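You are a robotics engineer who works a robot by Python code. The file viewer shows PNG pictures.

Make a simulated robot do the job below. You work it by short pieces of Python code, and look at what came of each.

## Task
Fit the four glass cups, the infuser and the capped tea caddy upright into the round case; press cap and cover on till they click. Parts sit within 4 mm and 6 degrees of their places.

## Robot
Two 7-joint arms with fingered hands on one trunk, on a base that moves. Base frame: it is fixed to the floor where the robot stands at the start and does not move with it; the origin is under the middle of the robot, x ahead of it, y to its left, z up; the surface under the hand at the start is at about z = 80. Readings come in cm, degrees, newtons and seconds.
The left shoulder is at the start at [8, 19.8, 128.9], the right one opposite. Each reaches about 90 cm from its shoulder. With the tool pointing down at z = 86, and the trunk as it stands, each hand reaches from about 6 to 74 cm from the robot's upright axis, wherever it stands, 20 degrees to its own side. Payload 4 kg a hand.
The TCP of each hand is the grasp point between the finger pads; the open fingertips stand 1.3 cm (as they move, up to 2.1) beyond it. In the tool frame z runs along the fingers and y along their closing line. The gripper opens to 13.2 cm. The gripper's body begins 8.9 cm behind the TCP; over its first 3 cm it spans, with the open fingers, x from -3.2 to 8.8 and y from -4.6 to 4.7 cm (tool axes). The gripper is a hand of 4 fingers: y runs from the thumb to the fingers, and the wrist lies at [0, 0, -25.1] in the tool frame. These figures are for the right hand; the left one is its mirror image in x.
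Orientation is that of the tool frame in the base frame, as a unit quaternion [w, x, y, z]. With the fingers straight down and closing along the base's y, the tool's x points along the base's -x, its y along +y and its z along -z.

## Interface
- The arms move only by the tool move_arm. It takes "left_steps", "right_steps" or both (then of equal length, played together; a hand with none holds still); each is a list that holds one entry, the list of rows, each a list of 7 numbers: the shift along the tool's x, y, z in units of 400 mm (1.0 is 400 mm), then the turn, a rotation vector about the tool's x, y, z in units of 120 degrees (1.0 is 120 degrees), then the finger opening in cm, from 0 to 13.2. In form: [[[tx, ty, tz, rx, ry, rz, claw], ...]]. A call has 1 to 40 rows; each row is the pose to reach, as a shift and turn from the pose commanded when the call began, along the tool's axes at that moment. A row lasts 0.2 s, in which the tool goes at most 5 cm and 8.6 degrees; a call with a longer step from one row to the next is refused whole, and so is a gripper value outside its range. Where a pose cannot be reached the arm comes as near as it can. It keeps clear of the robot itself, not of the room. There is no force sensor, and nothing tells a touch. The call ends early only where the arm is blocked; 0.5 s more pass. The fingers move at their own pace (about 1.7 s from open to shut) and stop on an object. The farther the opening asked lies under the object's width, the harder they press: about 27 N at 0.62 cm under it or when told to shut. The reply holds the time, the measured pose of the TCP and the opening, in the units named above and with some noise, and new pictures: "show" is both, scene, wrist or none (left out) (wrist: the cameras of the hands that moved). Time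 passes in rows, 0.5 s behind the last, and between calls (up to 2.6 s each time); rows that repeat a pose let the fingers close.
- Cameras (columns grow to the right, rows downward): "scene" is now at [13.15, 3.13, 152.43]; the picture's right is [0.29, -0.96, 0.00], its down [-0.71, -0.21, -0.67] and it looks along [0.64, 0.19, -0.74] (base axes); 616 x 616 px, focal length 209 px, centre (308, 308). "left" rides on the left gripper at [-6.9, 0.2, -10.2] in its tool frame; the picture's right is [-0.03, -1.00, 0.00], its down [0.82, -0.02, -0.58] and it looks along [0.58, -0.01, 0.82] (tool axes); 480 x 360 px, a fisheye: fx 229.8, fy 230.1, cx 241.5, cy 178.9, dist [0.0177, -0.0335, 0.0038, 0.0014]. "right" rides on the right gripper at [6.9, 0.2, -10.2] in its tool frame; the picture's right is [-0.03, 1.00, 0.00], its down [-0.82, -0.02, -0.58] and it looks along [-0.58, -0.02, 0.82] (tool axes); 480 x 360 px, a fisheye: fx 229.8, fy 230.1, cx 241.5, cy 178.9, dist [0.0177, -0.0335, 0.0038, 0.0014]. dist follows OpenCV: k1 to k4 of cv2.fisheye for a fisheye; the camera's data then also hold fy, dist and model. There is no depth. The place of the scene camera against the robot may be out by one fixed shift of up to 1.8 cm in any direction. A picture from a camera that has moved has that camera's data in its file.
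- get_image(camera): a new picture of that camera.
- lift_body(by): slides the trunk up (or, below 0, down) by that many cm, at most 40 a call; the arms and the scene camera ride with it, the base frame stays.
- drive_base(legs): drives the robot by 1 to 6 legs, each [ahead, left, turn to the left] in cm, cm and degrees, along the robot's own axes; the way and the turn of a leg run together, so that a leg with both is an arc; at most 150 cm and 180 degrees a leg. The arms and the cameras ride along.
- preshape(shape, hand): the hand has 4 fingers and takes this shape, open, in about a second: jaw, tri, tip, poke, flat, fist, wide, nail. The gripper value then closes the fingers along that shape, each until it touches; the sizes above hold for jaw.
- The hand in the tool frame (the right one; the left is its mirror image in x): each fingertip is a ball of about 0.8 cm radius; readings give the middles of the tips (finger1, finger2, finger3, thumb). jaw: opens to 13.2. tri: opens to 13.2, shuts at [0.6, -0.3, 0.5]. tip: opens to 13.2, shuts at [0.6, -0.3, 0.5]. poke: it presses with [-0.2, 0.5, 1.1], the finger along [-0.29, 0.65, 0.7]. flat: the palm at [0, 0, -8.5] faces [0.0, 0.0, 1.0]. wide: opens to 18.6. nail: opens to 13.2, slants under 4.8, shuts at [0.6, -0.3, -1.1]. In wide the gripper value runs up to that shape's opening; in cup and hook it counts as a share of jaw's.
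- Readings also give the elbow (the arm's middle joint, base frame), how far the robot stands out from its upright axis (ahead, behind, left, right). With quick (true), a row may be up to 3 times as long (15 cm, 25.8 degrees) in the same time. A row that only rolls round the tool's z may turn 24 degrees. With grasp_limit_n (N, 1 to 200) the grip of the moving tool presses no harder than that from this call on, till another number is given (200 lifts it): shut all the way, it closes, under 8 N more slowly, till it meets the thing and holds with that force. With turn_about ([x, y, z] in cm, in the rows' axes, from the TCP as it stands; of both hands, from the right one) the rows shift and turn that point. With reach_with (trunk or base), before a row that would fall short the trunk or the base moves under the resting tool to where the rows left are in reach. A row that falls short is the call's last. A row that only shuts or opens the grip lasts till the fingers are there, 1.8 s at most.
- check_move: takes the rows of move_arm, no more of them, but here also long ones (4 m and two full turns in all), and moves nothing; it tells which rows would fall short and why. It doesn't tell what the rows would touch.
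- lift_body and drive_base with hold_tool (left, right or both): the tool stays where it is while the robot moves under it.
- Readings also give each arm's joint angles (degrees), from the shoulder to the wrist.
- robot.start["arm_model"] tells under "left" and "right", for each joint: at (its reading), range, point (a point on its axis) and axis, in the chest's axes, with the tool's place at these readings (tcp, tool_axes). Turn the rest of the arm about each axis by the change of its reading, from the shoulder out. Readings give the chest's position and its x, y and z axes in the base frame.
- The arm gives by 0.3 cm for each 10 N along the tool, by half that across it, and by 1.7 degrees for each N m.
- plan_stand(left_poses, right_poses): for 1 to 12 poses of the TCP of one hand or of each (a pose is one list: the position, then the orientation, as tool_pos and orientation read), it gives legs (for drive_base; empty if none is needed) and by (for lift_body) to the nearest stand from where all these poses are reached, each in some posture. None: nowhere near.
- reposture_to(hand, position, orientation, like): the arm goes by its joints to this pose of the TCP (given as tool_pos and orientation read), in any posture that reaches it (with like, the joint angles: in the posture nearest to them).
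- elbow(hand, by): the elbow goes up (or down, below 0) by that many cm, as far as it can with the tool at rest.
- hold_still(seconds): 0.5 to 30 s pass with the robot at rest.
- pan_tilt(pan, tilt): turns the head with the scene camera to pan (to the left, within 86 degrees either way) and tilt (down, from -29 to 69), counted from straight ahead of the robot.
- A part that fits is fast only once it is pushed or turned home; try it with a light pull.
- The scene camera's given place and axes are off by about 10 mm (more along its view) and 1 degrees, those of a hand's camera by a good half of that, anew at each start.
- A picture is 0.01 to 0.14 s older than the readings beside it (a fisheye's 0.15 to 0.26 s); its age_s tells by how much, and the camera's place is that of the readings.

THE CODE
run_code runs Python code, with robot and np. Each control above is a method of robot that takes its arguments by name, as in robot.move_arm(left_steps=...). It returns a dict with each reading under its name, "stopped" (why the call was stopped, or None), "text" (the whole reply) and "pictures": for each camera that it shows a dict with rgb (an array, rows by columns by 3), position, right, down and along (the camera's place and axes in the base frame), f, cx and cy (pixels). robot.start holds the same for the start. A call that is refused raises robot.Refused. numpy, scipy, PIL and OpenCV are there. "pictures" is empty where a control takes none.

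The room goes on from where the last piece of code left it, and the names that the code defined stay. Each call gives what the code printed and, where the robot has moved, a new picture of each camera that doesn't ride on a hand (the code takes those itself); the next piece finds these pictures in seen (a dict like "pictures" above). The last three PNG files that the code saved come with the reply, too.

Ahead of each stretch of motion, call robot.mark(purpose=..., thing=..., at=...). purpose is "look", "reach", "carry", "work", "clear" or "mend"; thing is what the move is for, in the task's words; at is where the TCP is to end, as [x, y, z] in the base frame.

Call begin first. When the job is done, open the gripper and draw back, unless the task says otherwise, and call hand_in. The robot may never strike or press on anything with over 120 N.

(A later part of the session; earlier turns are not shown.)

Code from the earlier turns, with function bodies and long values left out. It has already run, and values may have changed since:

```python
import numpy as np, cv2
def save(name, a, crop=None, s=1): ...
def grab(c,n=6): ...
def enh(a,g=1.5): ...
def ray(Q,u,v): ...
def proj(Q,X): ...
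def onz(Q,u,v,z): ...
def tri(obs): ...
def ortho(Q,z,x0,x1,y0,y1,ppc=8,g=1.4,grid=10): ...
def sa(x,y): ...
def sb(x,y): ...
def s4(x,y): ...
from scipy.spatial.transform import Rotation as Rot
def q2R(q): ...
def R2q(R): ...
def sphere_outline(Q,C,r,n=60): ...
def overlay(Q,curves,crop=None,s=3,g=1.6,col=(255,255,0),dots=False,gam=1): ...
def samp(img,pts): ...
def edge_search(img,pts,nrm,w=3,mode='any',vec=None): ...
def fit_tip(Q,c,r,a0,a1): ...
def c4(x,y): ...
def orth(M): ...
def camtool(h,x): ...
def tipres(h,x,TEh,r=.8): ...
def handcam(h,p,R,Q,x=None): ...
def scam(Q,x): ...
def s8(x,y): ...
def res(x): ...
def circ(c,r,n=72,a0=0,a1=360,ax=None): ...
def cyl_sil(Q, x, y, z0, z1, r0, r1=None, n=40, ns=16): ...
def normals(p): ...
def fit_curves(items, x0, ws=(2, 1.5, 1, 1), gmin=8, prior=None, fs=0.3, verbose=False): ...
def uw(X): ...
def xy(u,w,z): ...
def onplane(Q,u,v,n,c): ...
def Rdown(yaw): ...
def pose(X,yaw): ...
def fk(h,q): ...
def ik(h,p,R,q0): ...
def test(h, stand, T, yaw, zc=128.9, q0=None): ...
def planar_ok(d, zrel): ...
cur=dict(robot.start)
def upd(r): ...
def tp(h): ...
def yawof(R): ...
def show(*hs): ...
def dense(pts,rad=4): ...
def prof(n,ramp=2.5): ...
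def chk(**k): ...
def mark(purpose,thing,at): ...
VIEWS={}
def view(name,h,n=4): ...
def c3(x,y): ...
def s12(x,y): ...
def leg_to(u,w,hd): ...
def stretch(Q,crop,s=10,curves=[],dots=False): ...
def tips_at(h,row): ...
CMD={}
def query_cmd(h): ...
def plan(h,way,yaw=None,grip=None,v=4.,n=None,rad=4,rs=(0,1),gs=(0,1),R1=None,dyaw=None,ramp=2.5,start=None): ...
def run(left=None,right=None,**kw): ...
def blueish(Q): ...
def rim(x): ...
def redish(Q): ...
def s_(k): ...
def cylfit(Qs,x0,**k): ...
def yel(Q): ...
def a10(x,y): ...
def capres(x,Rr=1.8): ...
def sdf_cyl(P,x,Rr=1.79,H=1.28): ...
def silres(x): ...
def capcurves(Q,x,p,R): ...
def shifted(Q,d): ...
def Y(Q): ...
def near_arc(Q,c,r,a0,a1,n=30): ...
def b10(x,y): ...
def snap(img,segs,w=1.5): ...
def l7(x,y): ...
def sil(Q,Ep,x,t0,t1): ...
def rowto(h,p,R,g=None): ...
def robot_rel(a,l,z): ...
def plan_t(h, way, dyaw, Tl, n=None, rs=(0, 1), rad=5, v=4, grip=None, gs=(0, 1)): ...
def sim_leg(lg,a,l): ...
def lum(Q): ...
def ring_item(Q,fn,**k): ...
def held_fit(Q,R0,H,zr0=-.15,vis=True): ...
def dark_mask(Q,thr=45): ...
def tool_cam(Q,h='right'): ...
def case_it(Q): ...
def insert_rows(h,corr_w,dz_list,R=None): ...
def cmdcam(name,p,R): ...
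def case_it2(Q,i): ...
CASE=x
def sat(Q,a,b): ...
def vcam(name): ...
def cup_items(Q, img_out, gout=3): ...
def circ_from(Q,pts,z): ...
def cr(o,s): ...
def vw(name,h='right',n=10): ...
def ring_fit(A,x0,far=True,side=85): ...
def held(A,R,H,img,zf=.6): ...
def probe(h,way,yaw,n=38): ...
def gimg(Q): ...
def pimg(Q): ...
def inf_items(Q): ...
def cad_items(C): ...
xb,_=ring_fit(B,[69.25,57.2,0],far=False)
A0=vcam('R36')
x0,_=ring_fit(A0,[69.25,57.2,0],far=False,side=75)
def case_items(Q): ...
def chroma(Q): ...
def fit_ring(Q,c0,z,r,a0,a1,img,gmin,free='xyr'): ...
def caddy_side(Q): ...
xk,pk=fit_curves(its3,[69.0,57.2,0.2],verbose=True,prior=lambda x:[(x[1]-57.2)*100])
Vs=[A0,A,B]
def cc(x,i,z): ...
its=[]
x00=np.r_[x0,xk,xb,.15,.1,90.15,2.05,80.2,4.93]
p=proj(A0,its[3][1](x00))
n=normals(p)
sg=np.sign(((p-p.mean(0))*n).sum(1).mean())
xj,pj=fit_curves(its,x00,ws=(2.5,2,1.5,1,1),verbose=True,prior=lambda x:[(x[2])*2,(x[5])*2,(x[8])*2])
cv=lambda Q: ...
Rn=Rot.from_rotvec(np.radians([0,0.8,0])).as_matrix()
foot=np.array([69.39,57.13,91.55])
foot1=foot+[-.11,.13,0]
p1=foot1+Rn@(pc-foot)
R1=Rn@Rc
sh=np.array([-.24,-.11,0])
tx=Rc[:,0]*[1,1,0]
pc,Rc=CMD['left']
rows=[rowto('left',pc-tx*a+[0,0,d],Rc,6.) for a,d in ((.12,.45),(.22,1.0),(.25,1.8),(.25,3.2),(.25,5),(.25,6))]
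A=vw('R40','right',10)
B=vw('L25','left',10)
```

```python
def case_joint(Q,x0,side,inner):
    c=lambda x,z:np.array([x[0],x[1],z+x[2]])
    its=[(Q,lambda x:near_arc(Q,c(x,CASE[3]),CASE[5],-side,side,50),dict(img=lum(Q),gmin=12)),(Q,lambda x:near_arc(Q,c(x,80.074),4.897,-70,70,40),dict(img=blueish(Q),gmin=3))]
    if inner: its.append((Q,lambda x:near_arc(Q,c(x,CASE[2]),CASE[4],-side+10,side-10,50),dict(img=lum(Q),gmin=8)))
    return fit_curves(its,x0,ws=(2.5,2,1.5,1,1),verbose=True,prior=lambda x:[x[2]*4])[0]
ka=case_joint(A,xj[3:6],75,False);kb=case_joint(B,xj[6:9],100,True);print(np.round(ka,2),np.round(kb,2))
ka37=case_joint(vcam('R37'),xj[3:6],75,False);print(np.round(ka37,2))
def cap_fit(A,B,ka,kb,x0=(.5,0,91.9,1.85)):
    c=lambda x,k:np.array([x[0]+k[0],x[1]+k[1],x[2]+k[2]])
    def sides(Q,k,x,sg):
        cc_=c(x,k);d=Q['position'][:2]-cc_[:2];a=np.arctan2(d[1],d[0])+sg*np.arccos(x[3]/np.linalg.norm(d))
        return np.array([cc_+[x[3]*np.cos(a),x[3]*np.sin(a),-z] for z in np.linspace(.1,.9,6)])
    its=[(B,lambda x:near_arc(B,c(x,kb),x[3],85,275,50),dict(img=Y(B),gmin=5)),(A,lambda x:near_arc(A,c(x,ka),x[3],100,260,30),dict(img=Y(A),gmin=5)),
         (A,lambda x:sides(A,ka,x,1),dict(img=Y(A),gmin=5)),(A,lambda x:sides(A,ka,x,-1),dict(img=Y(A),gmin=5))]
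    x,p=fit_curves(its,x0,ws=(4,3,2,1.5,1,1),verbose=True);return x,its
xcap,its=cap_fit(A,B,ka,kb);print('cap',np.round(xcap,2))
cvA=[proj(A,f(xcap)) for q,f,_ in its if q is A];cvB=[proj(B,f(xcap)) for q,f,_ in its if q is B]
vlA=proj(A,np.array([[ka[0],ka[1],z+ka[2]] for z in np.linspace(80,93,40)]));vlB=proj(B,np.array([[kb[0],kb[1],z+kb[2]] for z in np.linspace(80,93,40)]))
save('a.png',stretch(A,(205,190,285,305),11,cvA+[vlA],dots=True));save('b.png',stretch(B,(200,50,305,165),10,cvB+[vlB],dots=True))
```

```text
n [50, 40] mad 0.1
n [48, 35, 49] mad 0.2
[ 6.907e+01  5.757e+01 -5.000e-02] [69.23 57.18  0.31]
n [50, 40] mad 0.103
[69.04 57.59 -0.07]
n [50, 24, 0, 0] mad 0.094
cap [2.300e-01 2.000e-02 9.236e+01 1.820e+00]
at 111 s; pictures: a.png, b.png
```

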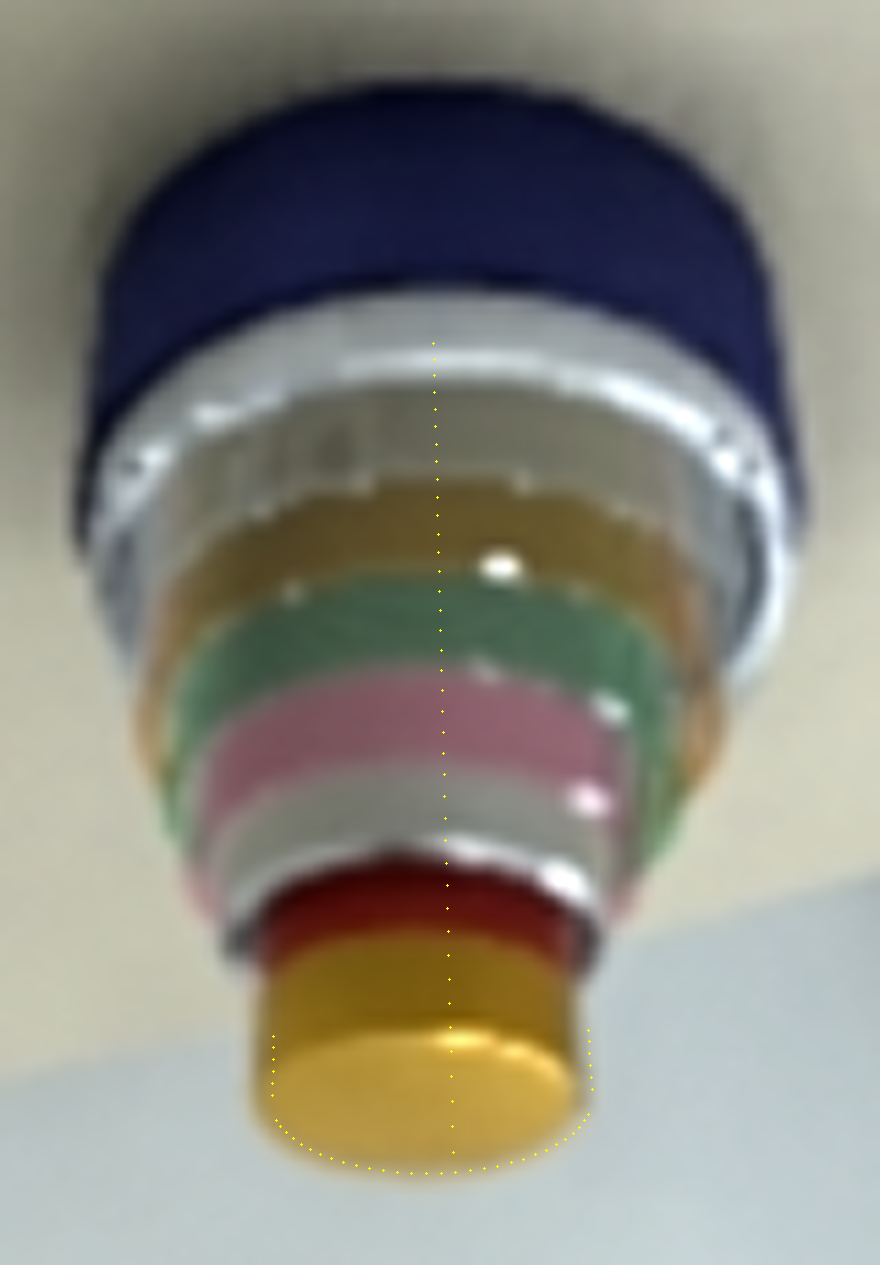

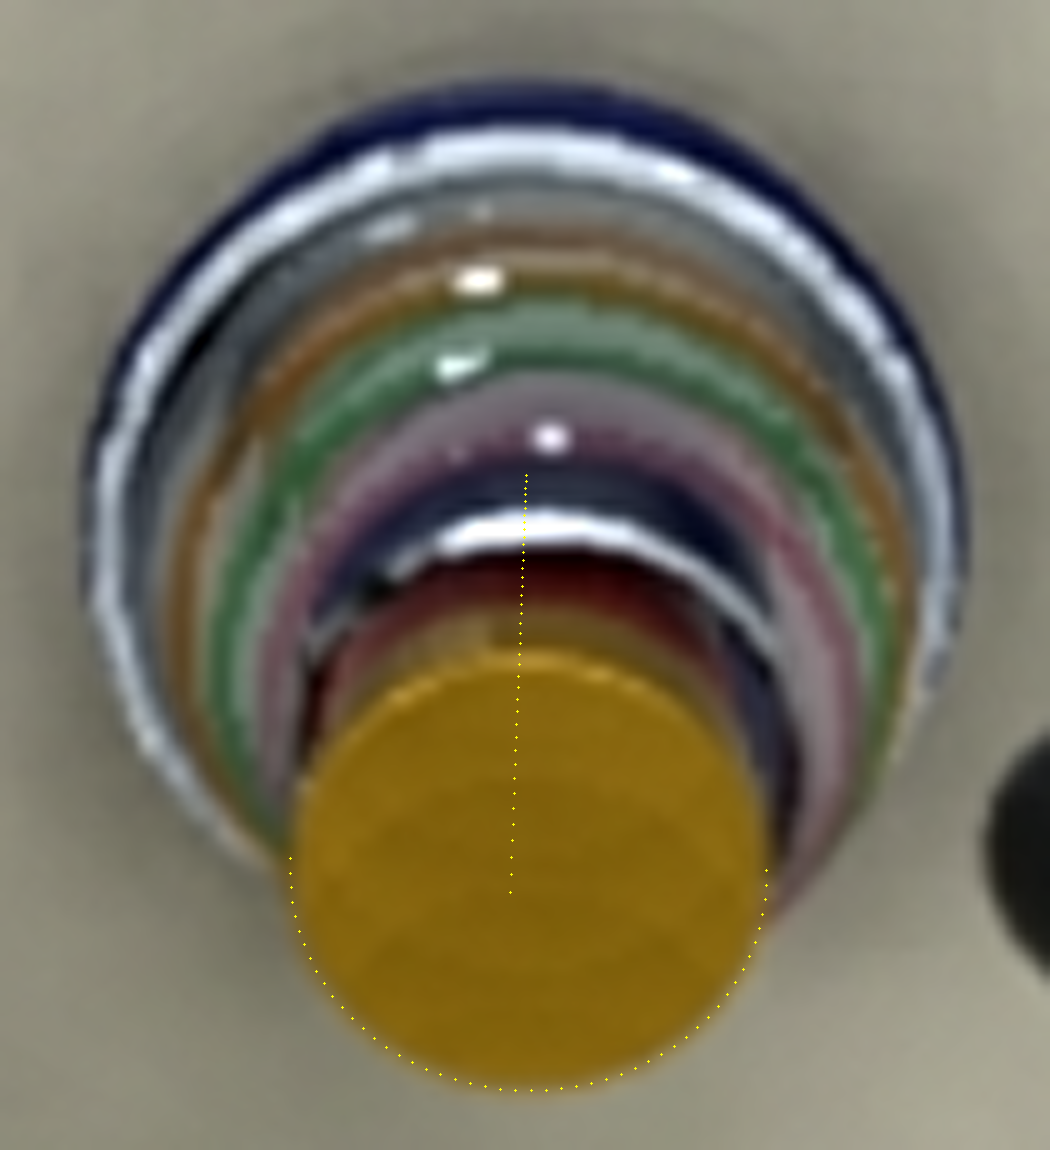

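```python
def cups_fit(A,B,ka,kb,init):
    res={};cA=[];cB=[]
    for name,x0_ in init.items():
        c=lambda x,k:np.array([x[0]+k[0],x[1]+k[1],x[2]+k[2]])
        its=[(A,lambda x:near_arc(A,c(x,ka),x[3],-68,68,44),dict(img=chroma(A),gmin=1.5)),(B,lambda x:near_arc(B,c(x,kb),x[3],-62,62,44),dict(img=chroma(B),gmin=1.5))]
        x,p=fit_curves(its,x0_,ws=(2,1.5,1,1),verbose=False);res[name]=x
        print(name,np.round(x,2),[len(q) for q in p],'off %.2f'%np.hypot(*x[:2]));cA+=[proj(A,its[0][1](x))];cB+=[proj(B,its[1][1](x))]
    return res,cA,cB
kb0=case_joint(B,[69.2,57.17,0.],100,True);print(kb0)
init=dict(orange=[.18,.14,87.2,3.42],green=[.28,.18,88.2,2.95],pink=[.47,.17,89.2,2.5])
rims,cA,cB=cups_fit(A,B,ka,kb,init)
xcap,its=cap_fit(A,B,ka,kb,(.41,-.08,92.3,1.85));print('cap',np.round(xcap,2))
cA+=[proj(A,f(xcap)) for q,f,_ in its if q is A];cB+=[proj(B,f(xcap)) for q,f,_ in its if q is B]
save('a.png',stretch(A,(205,190,285,305),11,cA,dots=True));save('b.png',stretch(B,(200,50,305,165),10,cB,dots=True))
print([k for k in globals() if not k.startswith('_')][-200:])
```

```text
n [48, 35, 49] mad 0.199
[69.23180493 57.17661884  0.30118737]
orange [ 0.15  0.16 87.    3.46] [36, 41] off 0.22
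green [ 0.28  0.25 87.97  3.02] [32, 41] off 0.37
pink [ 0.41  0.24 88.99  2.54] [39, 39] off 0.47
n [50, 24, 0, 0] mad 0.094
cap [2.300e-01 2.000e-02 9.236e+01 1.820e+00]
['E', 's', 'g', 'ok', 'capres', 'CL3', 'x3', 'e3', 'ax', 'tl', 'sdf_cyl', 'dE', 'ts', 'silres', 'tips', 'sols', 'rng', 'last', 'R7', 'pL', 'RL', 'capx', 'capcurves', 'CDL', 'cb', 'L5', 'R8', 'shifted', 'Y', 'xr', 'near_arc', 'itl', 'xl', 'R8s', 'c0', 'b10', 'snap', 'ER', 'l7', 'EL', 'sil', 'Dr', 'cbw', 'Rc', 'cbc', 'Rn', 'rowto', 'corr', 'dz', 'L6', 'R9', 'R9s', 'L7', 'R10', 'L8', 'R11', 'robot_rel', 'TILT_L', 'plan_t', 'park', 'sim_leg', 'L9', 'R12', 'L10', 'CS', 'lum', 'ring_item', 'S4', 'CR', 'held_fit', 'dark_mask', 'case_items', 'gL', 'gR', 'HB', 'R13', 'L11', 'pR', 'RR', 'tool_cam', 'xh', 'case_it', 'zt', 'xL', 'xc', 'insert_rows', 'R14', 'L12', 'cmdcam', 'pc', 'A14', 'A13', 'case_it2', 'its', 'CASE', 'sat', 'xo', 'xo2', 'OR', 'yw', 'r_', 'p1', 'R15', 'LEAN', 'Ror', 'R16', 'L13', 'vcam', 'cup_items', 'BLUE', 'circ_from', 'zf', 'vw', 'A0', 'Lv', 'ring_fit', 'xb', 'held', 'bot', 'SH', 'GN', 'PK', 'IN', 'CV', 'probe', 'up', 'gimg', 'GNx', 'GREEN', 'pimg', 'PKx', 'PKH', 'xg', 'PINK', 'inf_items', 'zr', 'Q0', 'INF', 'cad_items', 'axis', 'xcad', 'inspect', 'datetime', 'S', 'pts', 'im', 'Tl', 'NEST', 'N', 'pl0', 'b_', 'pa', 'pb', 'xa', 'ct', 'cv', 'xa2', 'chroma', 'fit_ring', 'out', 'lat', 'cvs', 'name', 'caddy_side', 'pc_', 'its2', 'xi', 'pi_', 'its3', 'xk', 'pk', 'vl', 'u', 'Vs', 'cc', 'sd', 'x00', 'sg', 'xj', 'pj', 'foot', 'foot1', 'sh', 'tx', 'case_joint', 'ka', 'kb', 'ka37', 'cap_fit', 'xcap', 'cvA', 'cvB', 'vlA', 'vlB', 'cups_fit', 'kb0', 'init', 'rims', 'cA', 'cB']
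at 111 s; pictures: a.png, b.png
```

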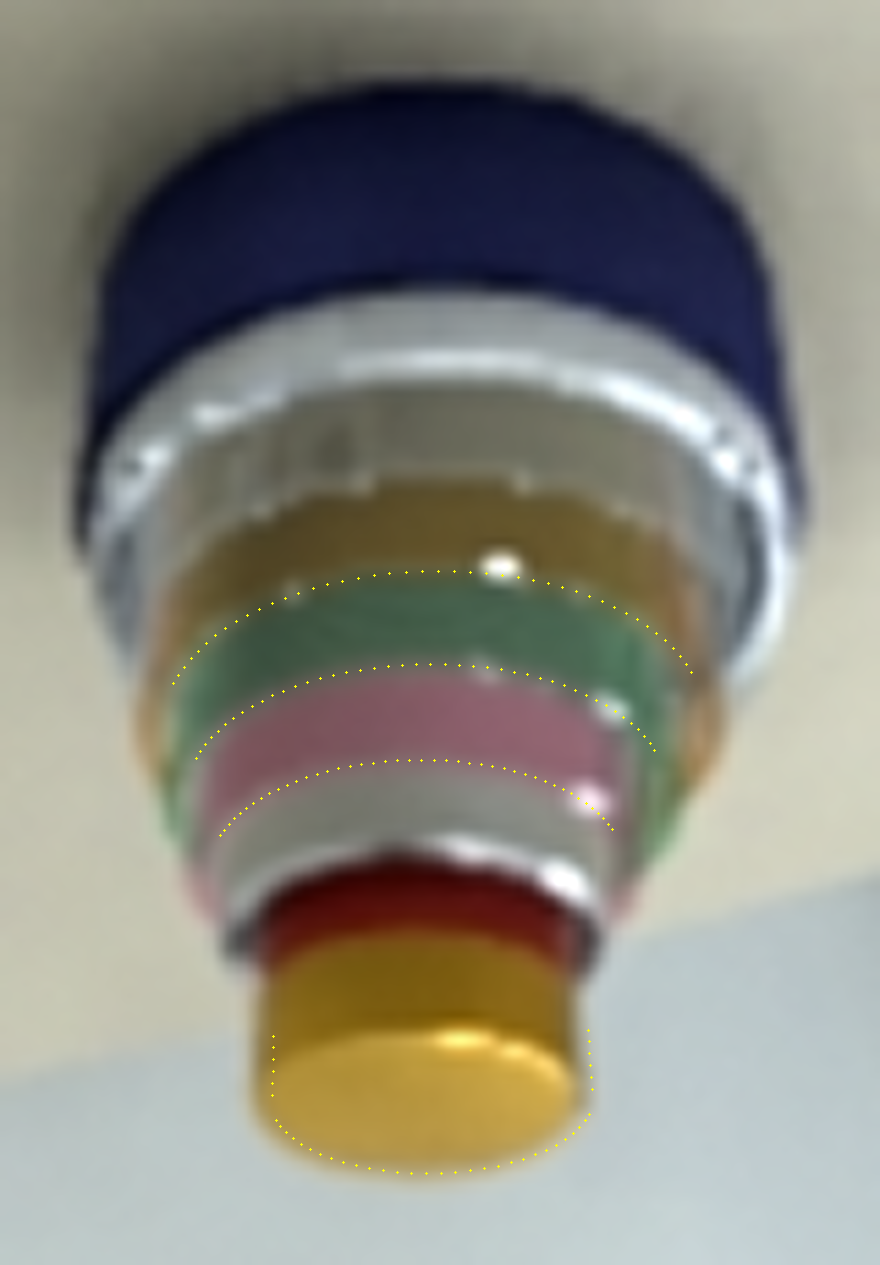

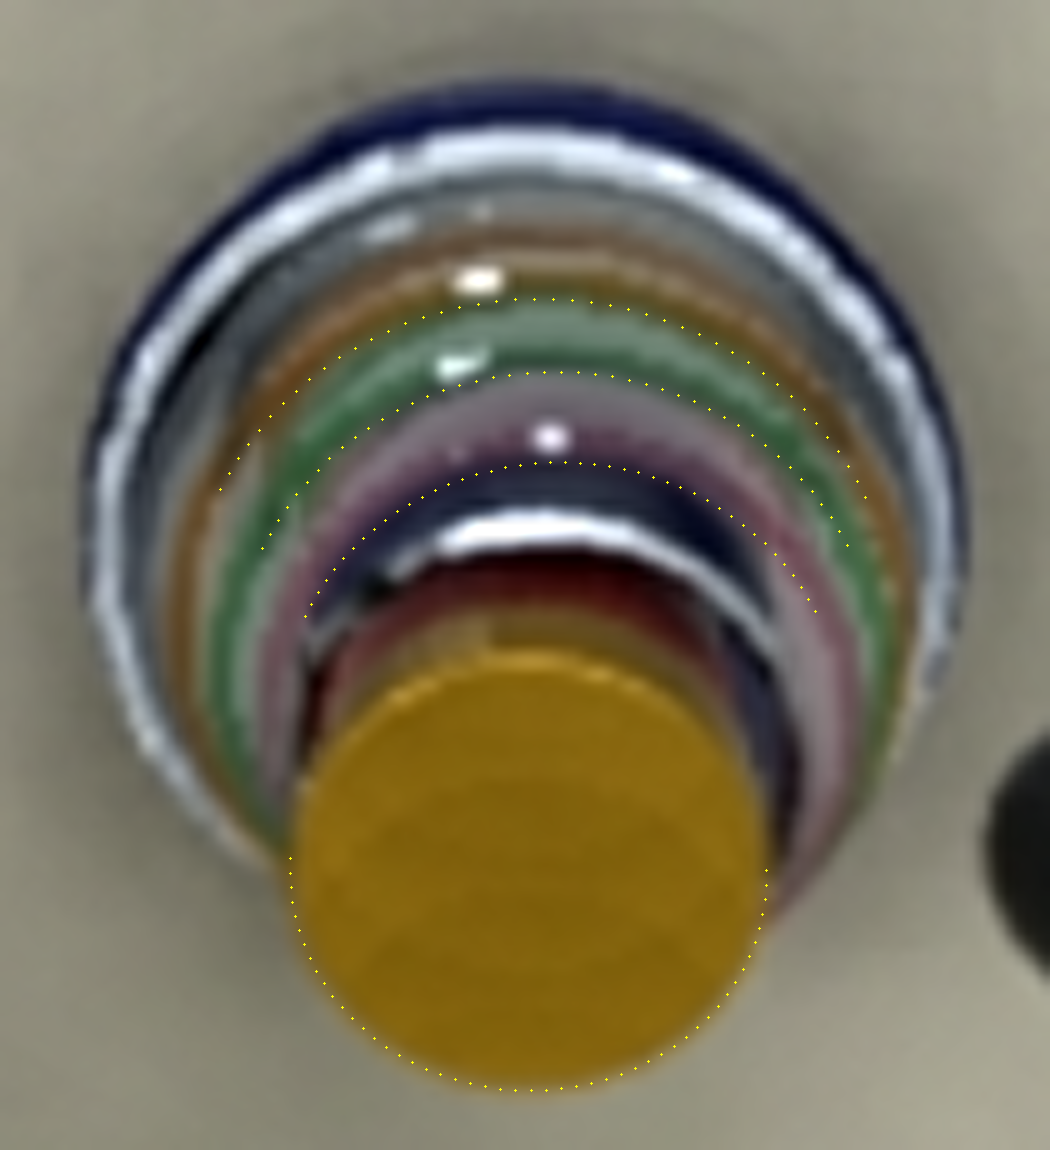

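```python
def cap_fit(A,B,ka,kb,x0=(.4,0,92.2,1.85)):
    c=lambda x,k:np.array([x[0]+k[0],x[1]+k[1],x[2]+k[2]])
    def sides(Q,k,x,sg):
        cc_=c(x,k);d=Q['position'][:2]-cc_[:2];a=np.arctan2(d[1],d[0])+sg*np.arccos(x[3]/np.linalg.norm(d))
        return np.array([cc_+[x[3]*np.cos(a),x[3]*np.sin(a),-z] for z in np.linspace(-.05,.7,8)])
    its=[(B,lambda x:near_arc(B,c(x,kb),x[3],85,275,30),dict(img=Y(B),gmin=5)),(A,lambda x:near_arc(A,c(x,ka),x[3],95,265,30),dict(img=A['f32'],gmin=5)),
         (A,lambda x:sides(A,ka,x,1),dict(img=A['f32'],gmin=5)),(A,lambda x:sides(A,ka,x,-1),dict(img=A['f32'],gmin=5))]
    x,p=fit_curves(its,x0,ws=(2.5,2,1.5,1.5),verbose=True,fs=1);return x,its
xcap,its=cap_fit(A,B,ka,kb);print('cap',np.round(xcap,2))
cA=[proj(A,f(xcap)) for q,f,_ in its if q is A];cB=[proj(B,f(xcap)) for q,f,_ in its if q is B]
for n in ('L22','L23','L24','L25'):
    print(n,np.round(case_joint(vcam(n),[69.2,57.17,0.1],85,True),2),np.round(ring_fit(vcam(n),[69.2,57.17,.1],far=False)[0],2))
# left fingertips as the side camera sees them
pc,Rc=CMD['left'];T=pc+np.array(cur['left_fingertips'])@Rc.T
for t in T:
    d=t-A['position'];cA.append(proj(A,circ(t,.8,24,ax=np.linalg.svd(d[None])[2][[1,2,0]].T)))
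save('a.png',stretch(A,(205,255,305,345),9,cA,dots=True));save('b.png',stretch(B,(200,50,305,165),8,cB,dots=True))
print(np.round(T,2))
```

```text
n [30, 30, 0, 8] mad 0.227
cap [2.700e-01 1.000e-02 9.238e+01 1.800e+00]
n [50, 36, 49] mad 0.109
n [50, 50] mad 0.125
L22 [69.16 57.16  0.34] [69.16 57.16  0.2 ]
n [44, 31, 50] mad 0.204
n [45, 50] mad 0.195
L23 [69.22 57.09 -0.07] [ 6.922e+01  5.709e+01 -4.000e-02]
n [48, 35, 50] mad 0.202
n [48, 50] mad 0.198
L24 [ 6.913e+01  5.703e+01 -4.000e-02] [ 6.913e+01  5.703e+01 -2.000e-02]
n [50, 35, 49] mad 0.192
n [50, 49] mad 0.162
L25 [69.23 57.17  0.2 ] [6.924e+01 5.717e+01 3.000e-02]
[[64.99 54.58 98.02]
 [68.08 52.83 97.97]
 [71.95 59.4  97.69]
 [68.76 61.24 97.7 ]]
at 111 s; pictures: a.png, b.png
```

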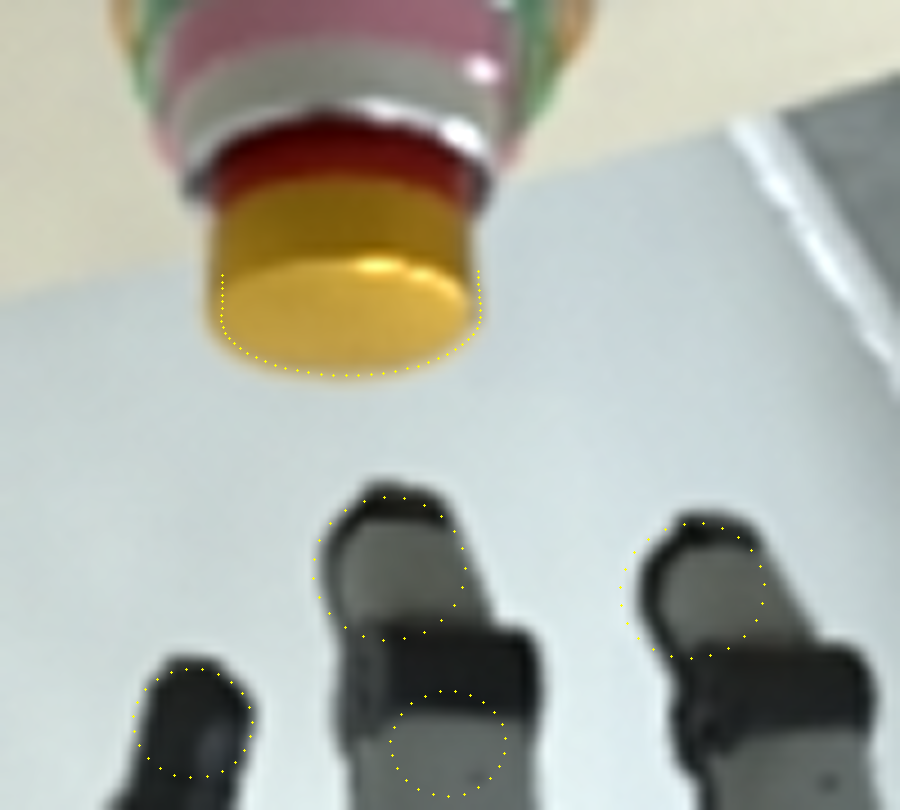

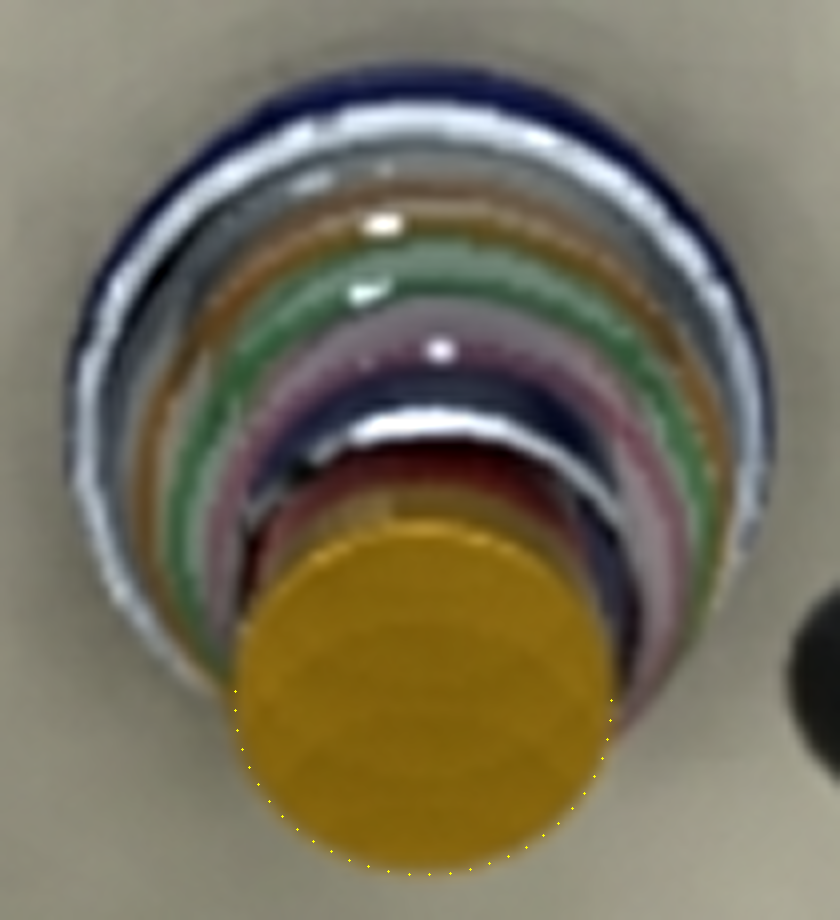

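```python
pg=np.array([69.42,57.32,89.0])
rows=plan('left',[pg+[0,0,5.5],pg],yaw=149.4,grip=7.6,v=2.4,rad=2,rs=(0,.45),gs=(0,.35))
chk(left=rows)
mark('mend','glass cups',pg)
run(left=rows,grasp_limit_n=8)
A=vw('R41','right',10); B=vw('L26','left',10)
kb=case_joint(B,[69.2,57.1,0.],85,True);ka=case_joint(A,ka,75,False);print(np.round(kb,2),np.round(ka,2))
pc,Rc=CMD['left'];T=pc+np.array(cur['left_fingertips'])@Rc.T;print(np.round(T,2))
cA=[proj(A,circ(np.r_[ka[:2]+rims[n][:2],rims[n][2]+ka[2]],rims[n][3]+.23)) for n in ('orange','green')]
for t in T:
    t=t+np.r_[ka[:2]-kb[:2],ka[2]]
    d=t-A['position'];cA.append(proj(A,circ(t,.8,24,ax=np.linalg.svd(d[None])[2][[1,2,0]].T)))
save('a.png',stretch(A,(195,200,295,310),10,cA,dots=True));save('b.png',B['f32'].astype(np.uint8),None,2)
```

```text
[7] every row is in reach
left fingertips at the last pose, as now bent (base frame): [[65.9, 55.0, 88.5], [69.0, 53.1, 88.5], [72.9, 59.7, 88.5], [69.7, 61.5, 88.5]]
t 113.3 stopped None base [28.01, 40.05, 32.9] chest [27.99, 40.19, 142.67]
left xyz [69.37 57.32 88.99] uw [81.45 38.27 88.99] yaw 149.3 tilt [-0.25 -0.05] grip 7.49 q [-37.7, 4.1, 36.9, 53.2, 141.5, 115.6, 25.6] elbow [ 52.  48. 116.]
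left meas-cmd [-0.05  0.   -0.01] [-0.05  0.25 -0.14]
["left joints allow a turn about the tool's z of: [200.0, -150.0]"]
R41 cam in tool [ 6.99  0.16 -9.96] [-0.5789 -0.0153  0.8152] [-2.720e-02  9.996e-01 -6.000e-04]
L26 cam in tool [ -7.01   0.26 -10.32] [ 0.578  -0.0165  0.8159] [-0.0248 -0.9997 -0.0025]
n [36, 28, 50] mad 0.205
n [50, 40] mad 0.103
[69.24 57.   -0.12] [ 6.904e+01  5.758e+01 -6.000e-02]
[[65.56 54.29 88.43]
 [68.67 52.37 88.54]
 [73.36 60.35 88.56]
 [70.06 62.24 88.41]]
at 113 s; pictures: scene, a.png, b.png
```

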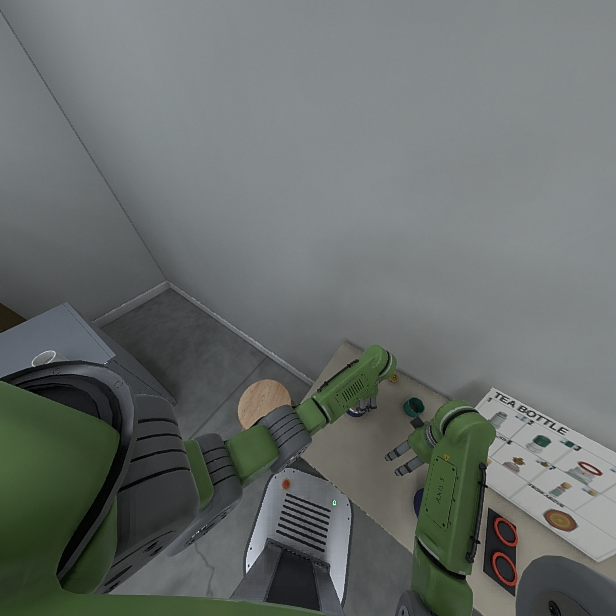

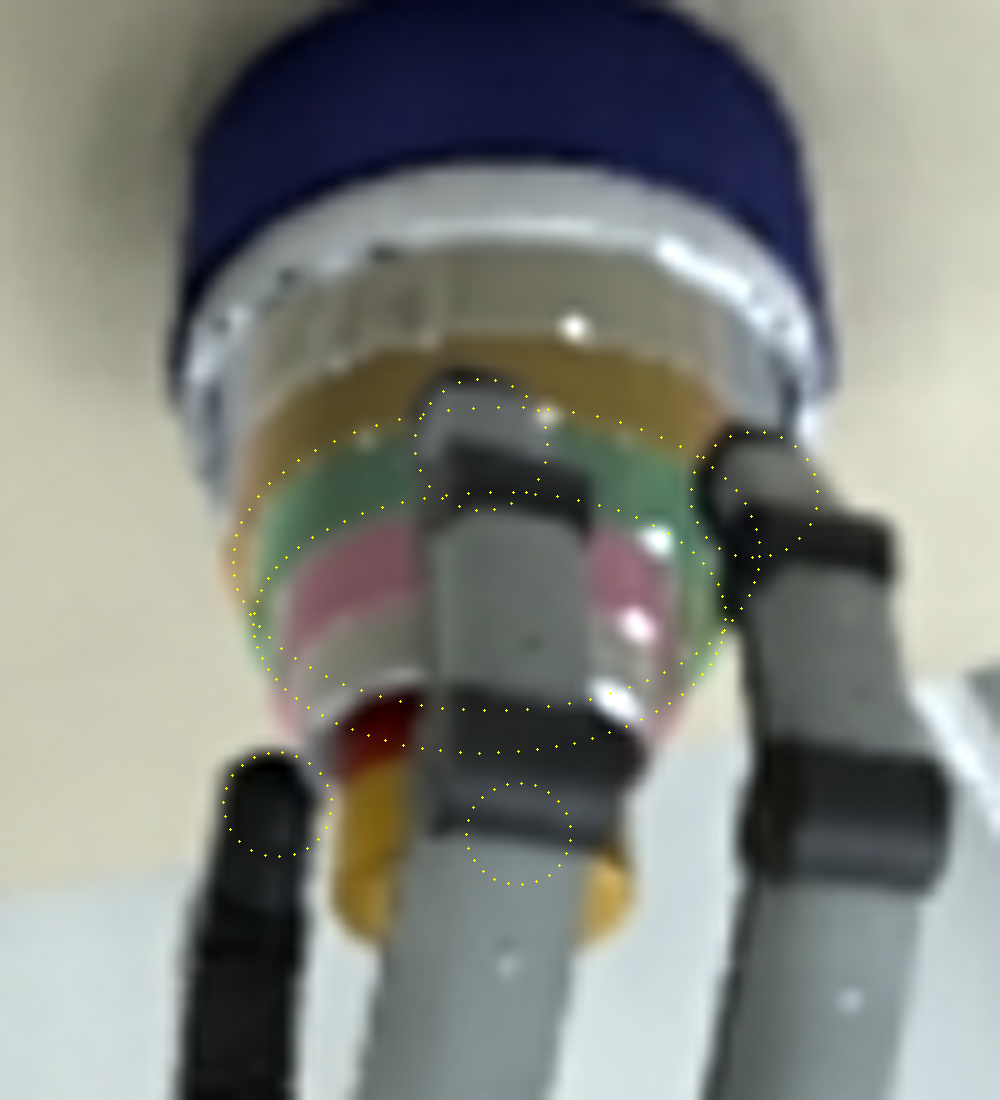

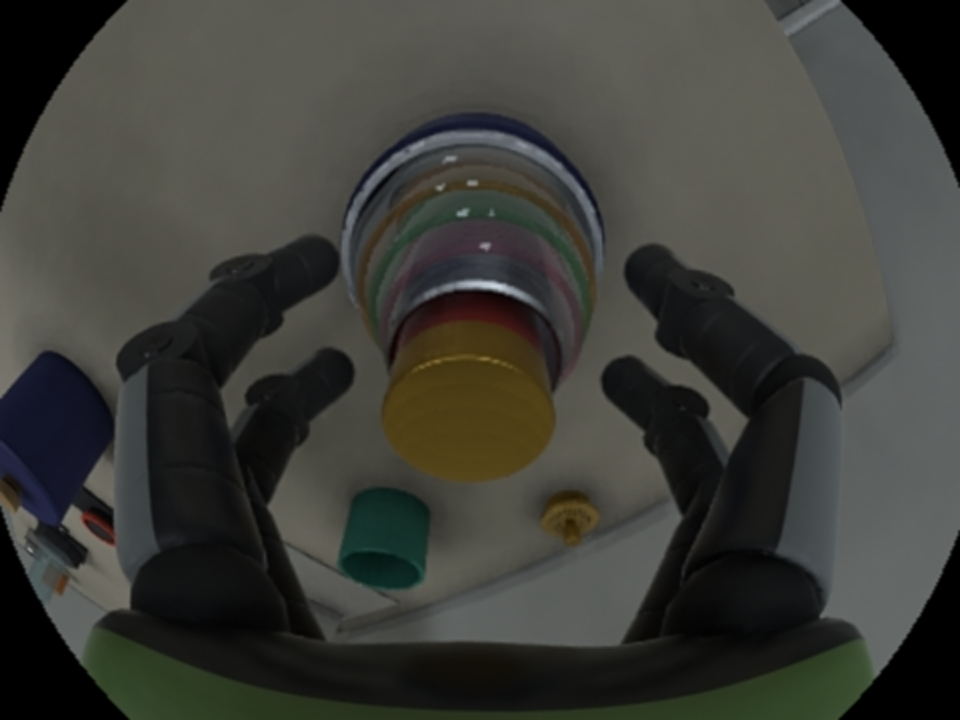

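```python
A40=vcam('R40');ka40=case_joint(A40,ka,75,False)
rims2,cA,cB=cups_fit(A40,B,ka40,kb,{k:v for k,v in rims.items()})
xcap,its=cap_fit(A40,B,ka40,kb,(.33,0,92.35,1.82));print('cap',np.round(xcap,2))
cB+=[proj(B,f(xcap)) for q,f,_ in its if q is B]
c=lambda x,k:np.array([x[0]+k[0],x[1]+k[1],x[2]+k[2]])
its=[(A40,lambda x:near_arc(A40,c(x,ka40),2.08,-80,80,40),dict(img=lum(A40),gmin=5,mode='vec',vec=[-1.])),(B,lambda x:near_arc(B,c(x,kb),2.08,-85,85,50),dict(img=lum(B),gmin=5,mode='vec',vec=[-1.]))]
xinf,_=fit_curves(its,[.42,.1,90.08],verbose=True);print('inf',np.round(xinf,2));cB.append(proj(B,its[1][1](xinf)))
cB.append(proj(B,np.array([[kb[0],kb[1],z+kb[2]] for z in np.linspace(80,93,40)])))
save('b.png',stretch(B,(165,50,315,245),6,cB,dots=True))
```

```text
n [50, 40] mad 0.1
orange [ 0.15  0.15 87.04  3.48] [35, 43] off 0.22
green [ 0.29  0.21 87.99  3.02] [33, 44] off 0.36
pink [ 0.43  0.23 89.02  2.55] [39, 44] off 0.49
n [30, 30, 8, 8] mad 0.301
cap [ 3.400e-01 -2.000e-02  9.232e+01  1.860e+00]
n [39, 28] mad 0.194
inf [ 0.42  0.18 90.05]
at 113 s; pictures: b.png
```

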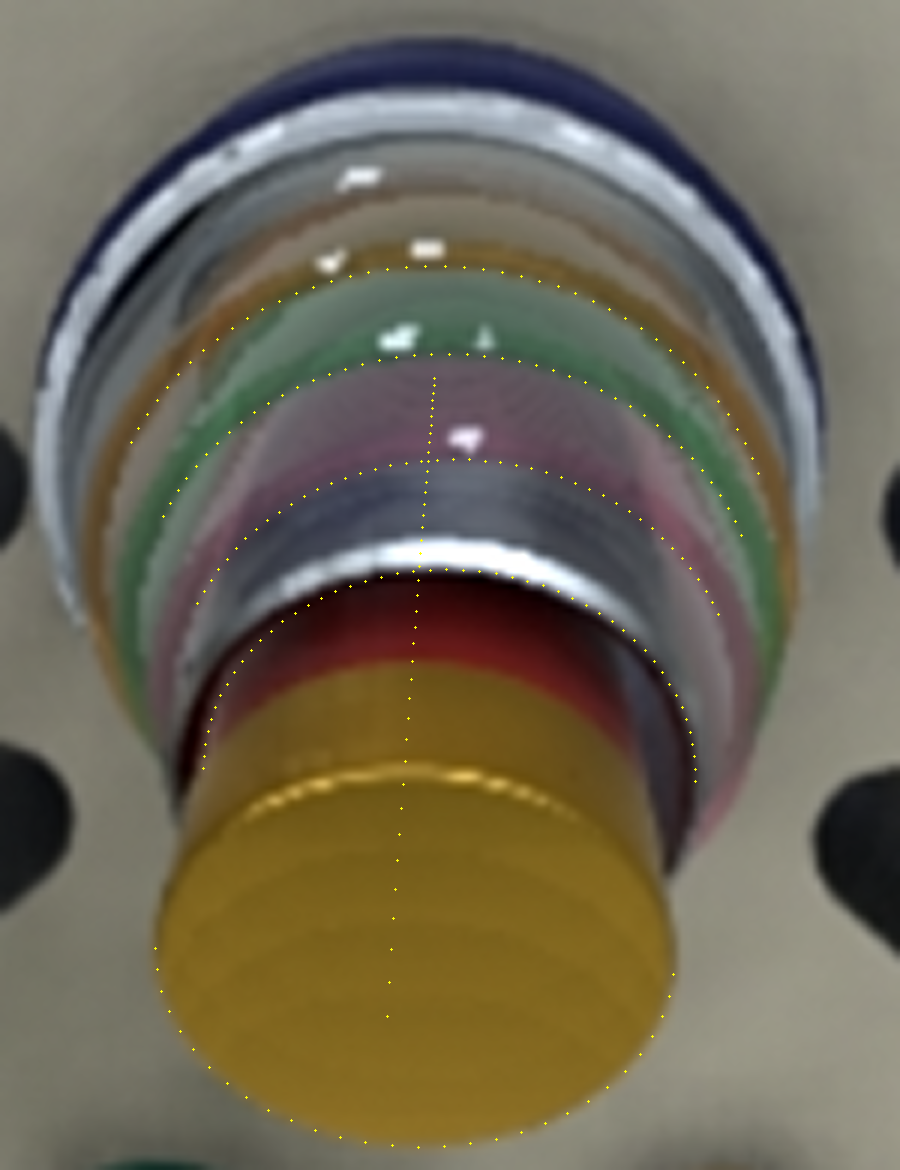

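```python
pc,Rc=CMD['left']
pg=np.array([69.51,57.22,88.56])
mark('mend','glass cups',pg)
run(left=[rowto('left',pg,Rc,6.6),rowto('left',pg,Rc,4.9)],grasp_limit_n=8)
A=vw('R42','right',10); B=vw('L27','left',10)
print(cur['left_fingertips'])
kb=case_joint(B,kb,75,True);print(np.round(kb,2))
save('a.png',np.hstack([np.array(stretch(vcam(n),(195,200,295,310),7)) for n in ('R41','R42')]));save('b.png',stretch(B,(135,50,345,245),5))
```

```text
t 114.6 stopped None base [28.01, 40.05, 32.9] chest [27.96, 40.16, 142.67]
left xyz [69.42 57.29 88.64] uw [81.49 38.23 88.64] yaw 149.3 tilt [-0.25 -0.05] grip 5.18 q [-37.7, 4.6, 36.0, 52.8, 142.2, 114.5, 26.2] elbow [ 52.  48. 116.]
left meas-cmd [-0.09  0.07  0.08] [-0.05  0.25 -0.14]
["left joints allow a turn about the tool's z of: [200.0, -150.0]"]
R42 cam in tool [ 6.99  0.16 -9.96] [-0.5789 -0.0151  0.8152] [-2.740e-02  9.995e-01 -9.000e-04]
L27 cam in tool [ -6.96   0.17 -10.07] [ 0.5791 -0.0156  0.815 ] [-2.610e-02 -9.997e-01 -4.000e-04]
[[-1.83, 3.54, 0.51], [1.83, 3.45, 0.52], [1.82, -3.31, 0.51], [-1.93, -3.24, 0.47]]
n [40, 28, 50] mad 0.18
[6.933e+01 5.694e+01 1.000e-02]
at 115 s; pictures: scene, a.png, b.png
```

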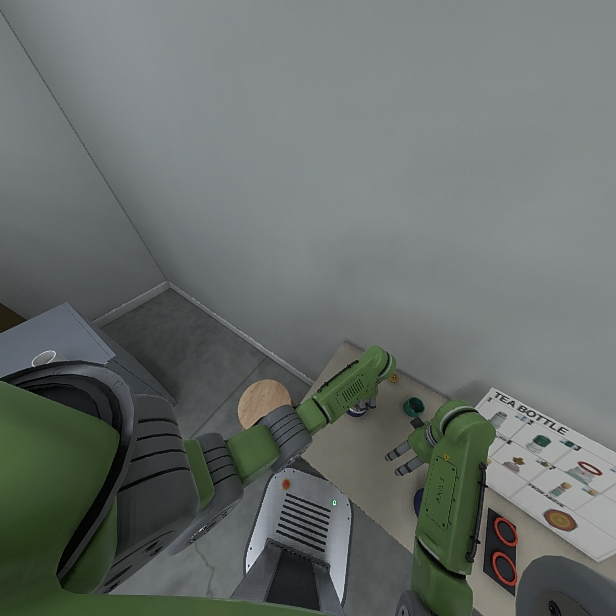

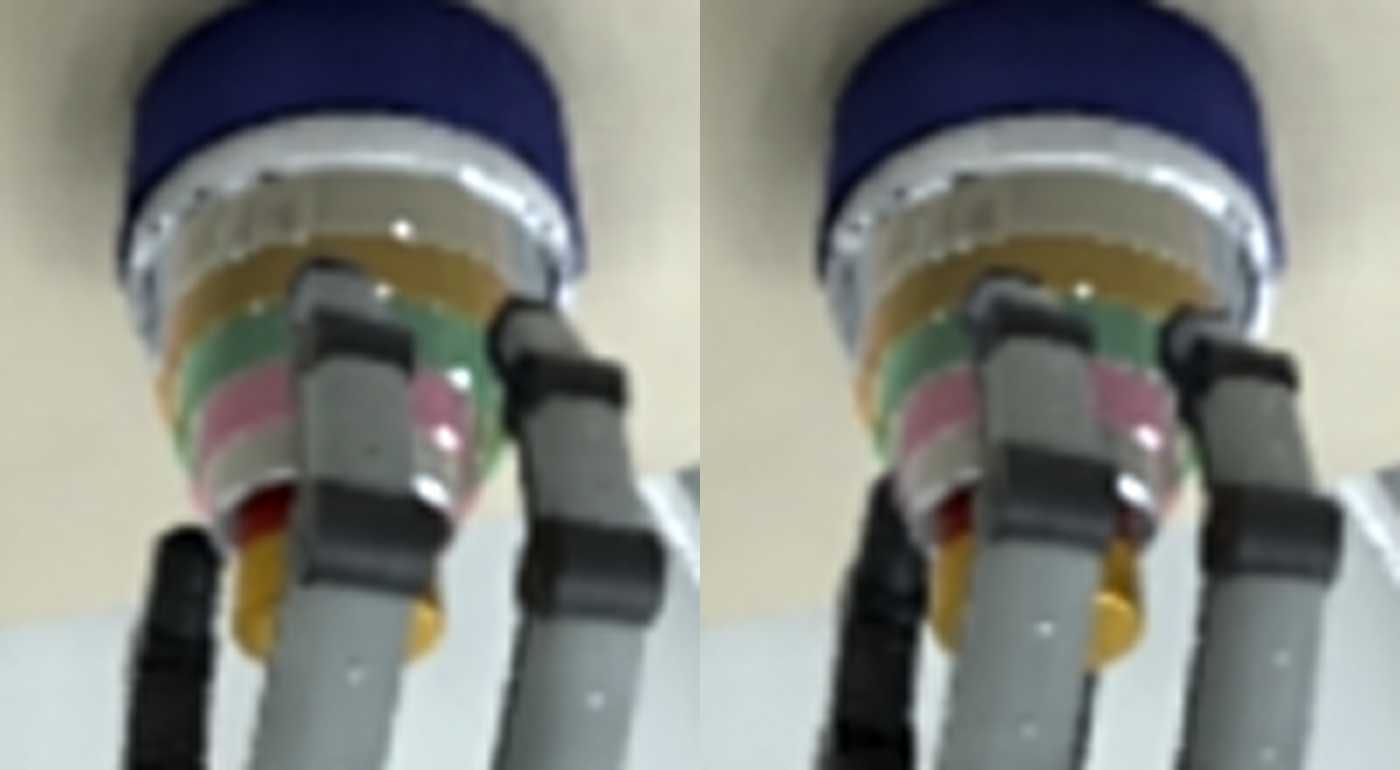

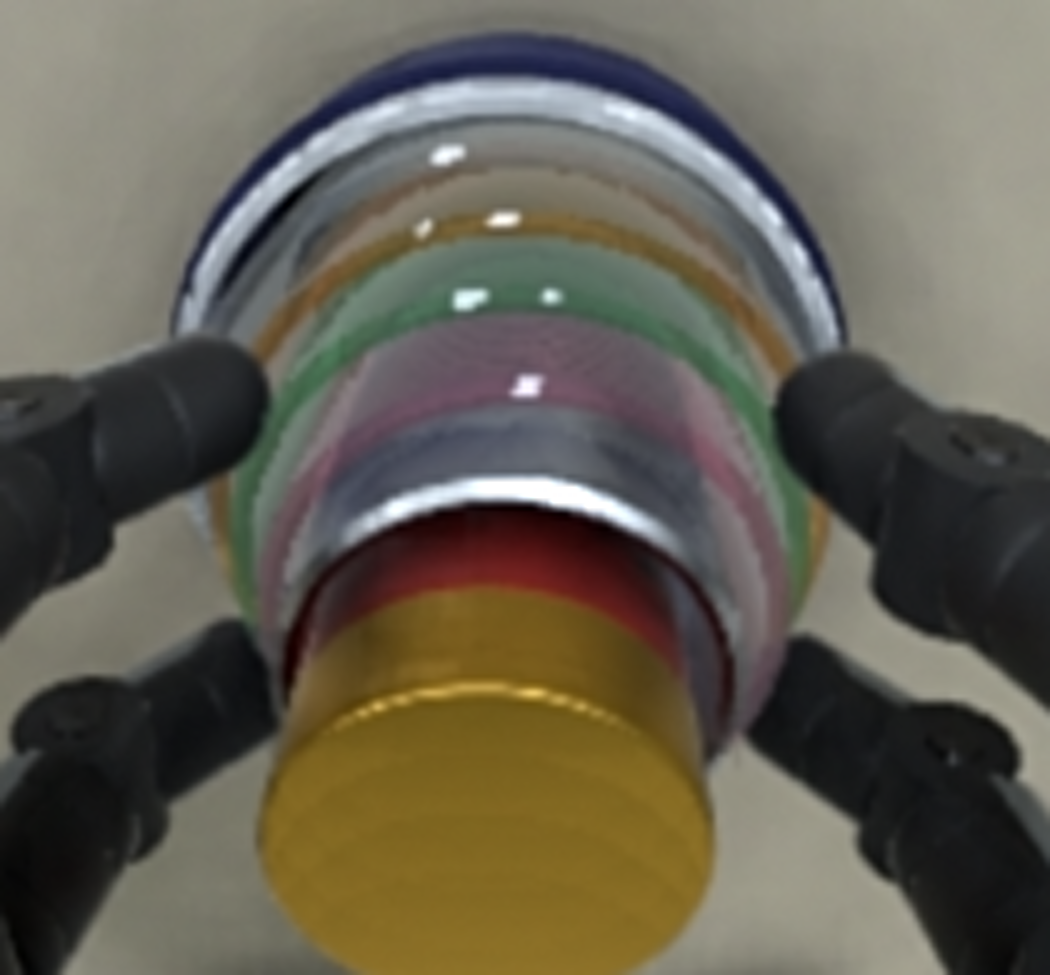

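```python
pc,Rc=CMD['left']
s_=np.array([-.42,-.14,0])
mark('mend','glass cups',pc+s_)
run(left=[rowto('left',pc+s_*.3+[0,0,.15],Rc),rowto('left',pc+s_*.8+[0,0,.2],Rc),rowto('left',pc+s_+[0,0,.1],Rc),rowto('left',pc+s_,Rc)])
A=vw('R43','right',10); B=vw('L28','left',10)
print(cur['left_fingertips'])
kb=case_joint(B,kb,75,True);ka=case_joint(A,ka,70,False);print(np.round(kb,2),np.round(ka,2))
def lat_fit(Q,k,name,z,r,a,img,gmin,x0):
    its=[(Q,lambda x:near_arc(Q,np.array([k[0]+x[0],k[1]+x[1],z+k[2]]),r,-a,a,50),dict(img=img,gmin=gmin))]
    x,p=fit_curves(its,x0,ws=(2.5,2,1.5,1,1));return x,proj(Q,its[0][1](x))
def left_check(B,kb,sh):
    cB=[]
    for n in ('orange','green','pink'):
        v=rims2[n];x,cv=lat_fit(B,kb,n,v[2],v[3],50,chroma(B),1.5,v[:2]+(sh if n!='orange' else 0));cB.append(cv);print(n,np.round(x,2))
    its=[(B,lambda x:near_arc(B,np.array([kb[0]+x[0],kb[1]+x[1],92.32+kb[2]]),1.86,85,275,40),dict(img=Y(B),gmin=5))]
    x,p=fit_curves(its,xcap[:2]+sh,ws=(5,3,2,1,1));print('cap',np.round(x,2));cB.append(proj(B,its[0][1](x)))
    cB.append(proj(B,np.array([[kb[0],kb[1],z+kb[2]] for z in np.linspace(80,93,40)])))
    return cB
cB=left_check(B,kb,s_[:2]*.85)
vl=proj(A,np.array([[ka[0],ka[1],z+ka[2]] for z in np.linspace(80,93,40)]))
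save('a.png',np.hstack([np.array(stretch(vcam(n),(195,200,295,310),7,[vl],dots=True)) for n in ('R42','R43')]));save('b.png',stretch(B,(135,50,345,255),5,cB,dots=True))
```

```text
t 115.6 stopped None base [28.01, 40.05, 32.9] chest [28.0, 40.2, 142.67]
left xyz [69.19 57.07 88.57] uw [81.21 38.07 88.57] yaw 149.3 tilt [-0.11  0.03] grip 5.12 q [-38.0, 3.7, 36.4, 53.6, 141.9, 114.7, 26.3] elbow [ 52.  48. 116.]
left meas-cmd [ 0.1  -0.01  0.01] [ 0.03  0.11 -0.14]
["left joints allow a turn about the tool's z of: [200.0, -150.0]"]
R43 cam in tool [ 6.99  0.16 -9.96] [-0.5789 -0.0153  0.8152] [-2.720e-02  9.996e-01 -6.000e-04]
L28 cam in tool [ -7.09   0.17 -10.22] [ 0.5772 -0.0157  0.8165] [-2.600e-02 -9.997e-01 -9.000e-04]
[[-1.85, 3.41, 0.54], [1.83, 3.45, 0.52], [1.75, -3.43, 0.51], [-1.84, -3.28, 0.42]]
n [43, 24, 50] mad 0.202
n [50, 40] mad 0.103
[ 6.919e+01  5.694e+01 -5.000e-02] [ 6.905e+01  5.757e+01 -5.000e-02]
orange [-0.06  0.12]
green [0.01 0.03]
pink [0.14 0.02]
cap [ 0.16 -0.3 ]
at 116 s; pictures: scene, a.png, b.png
```

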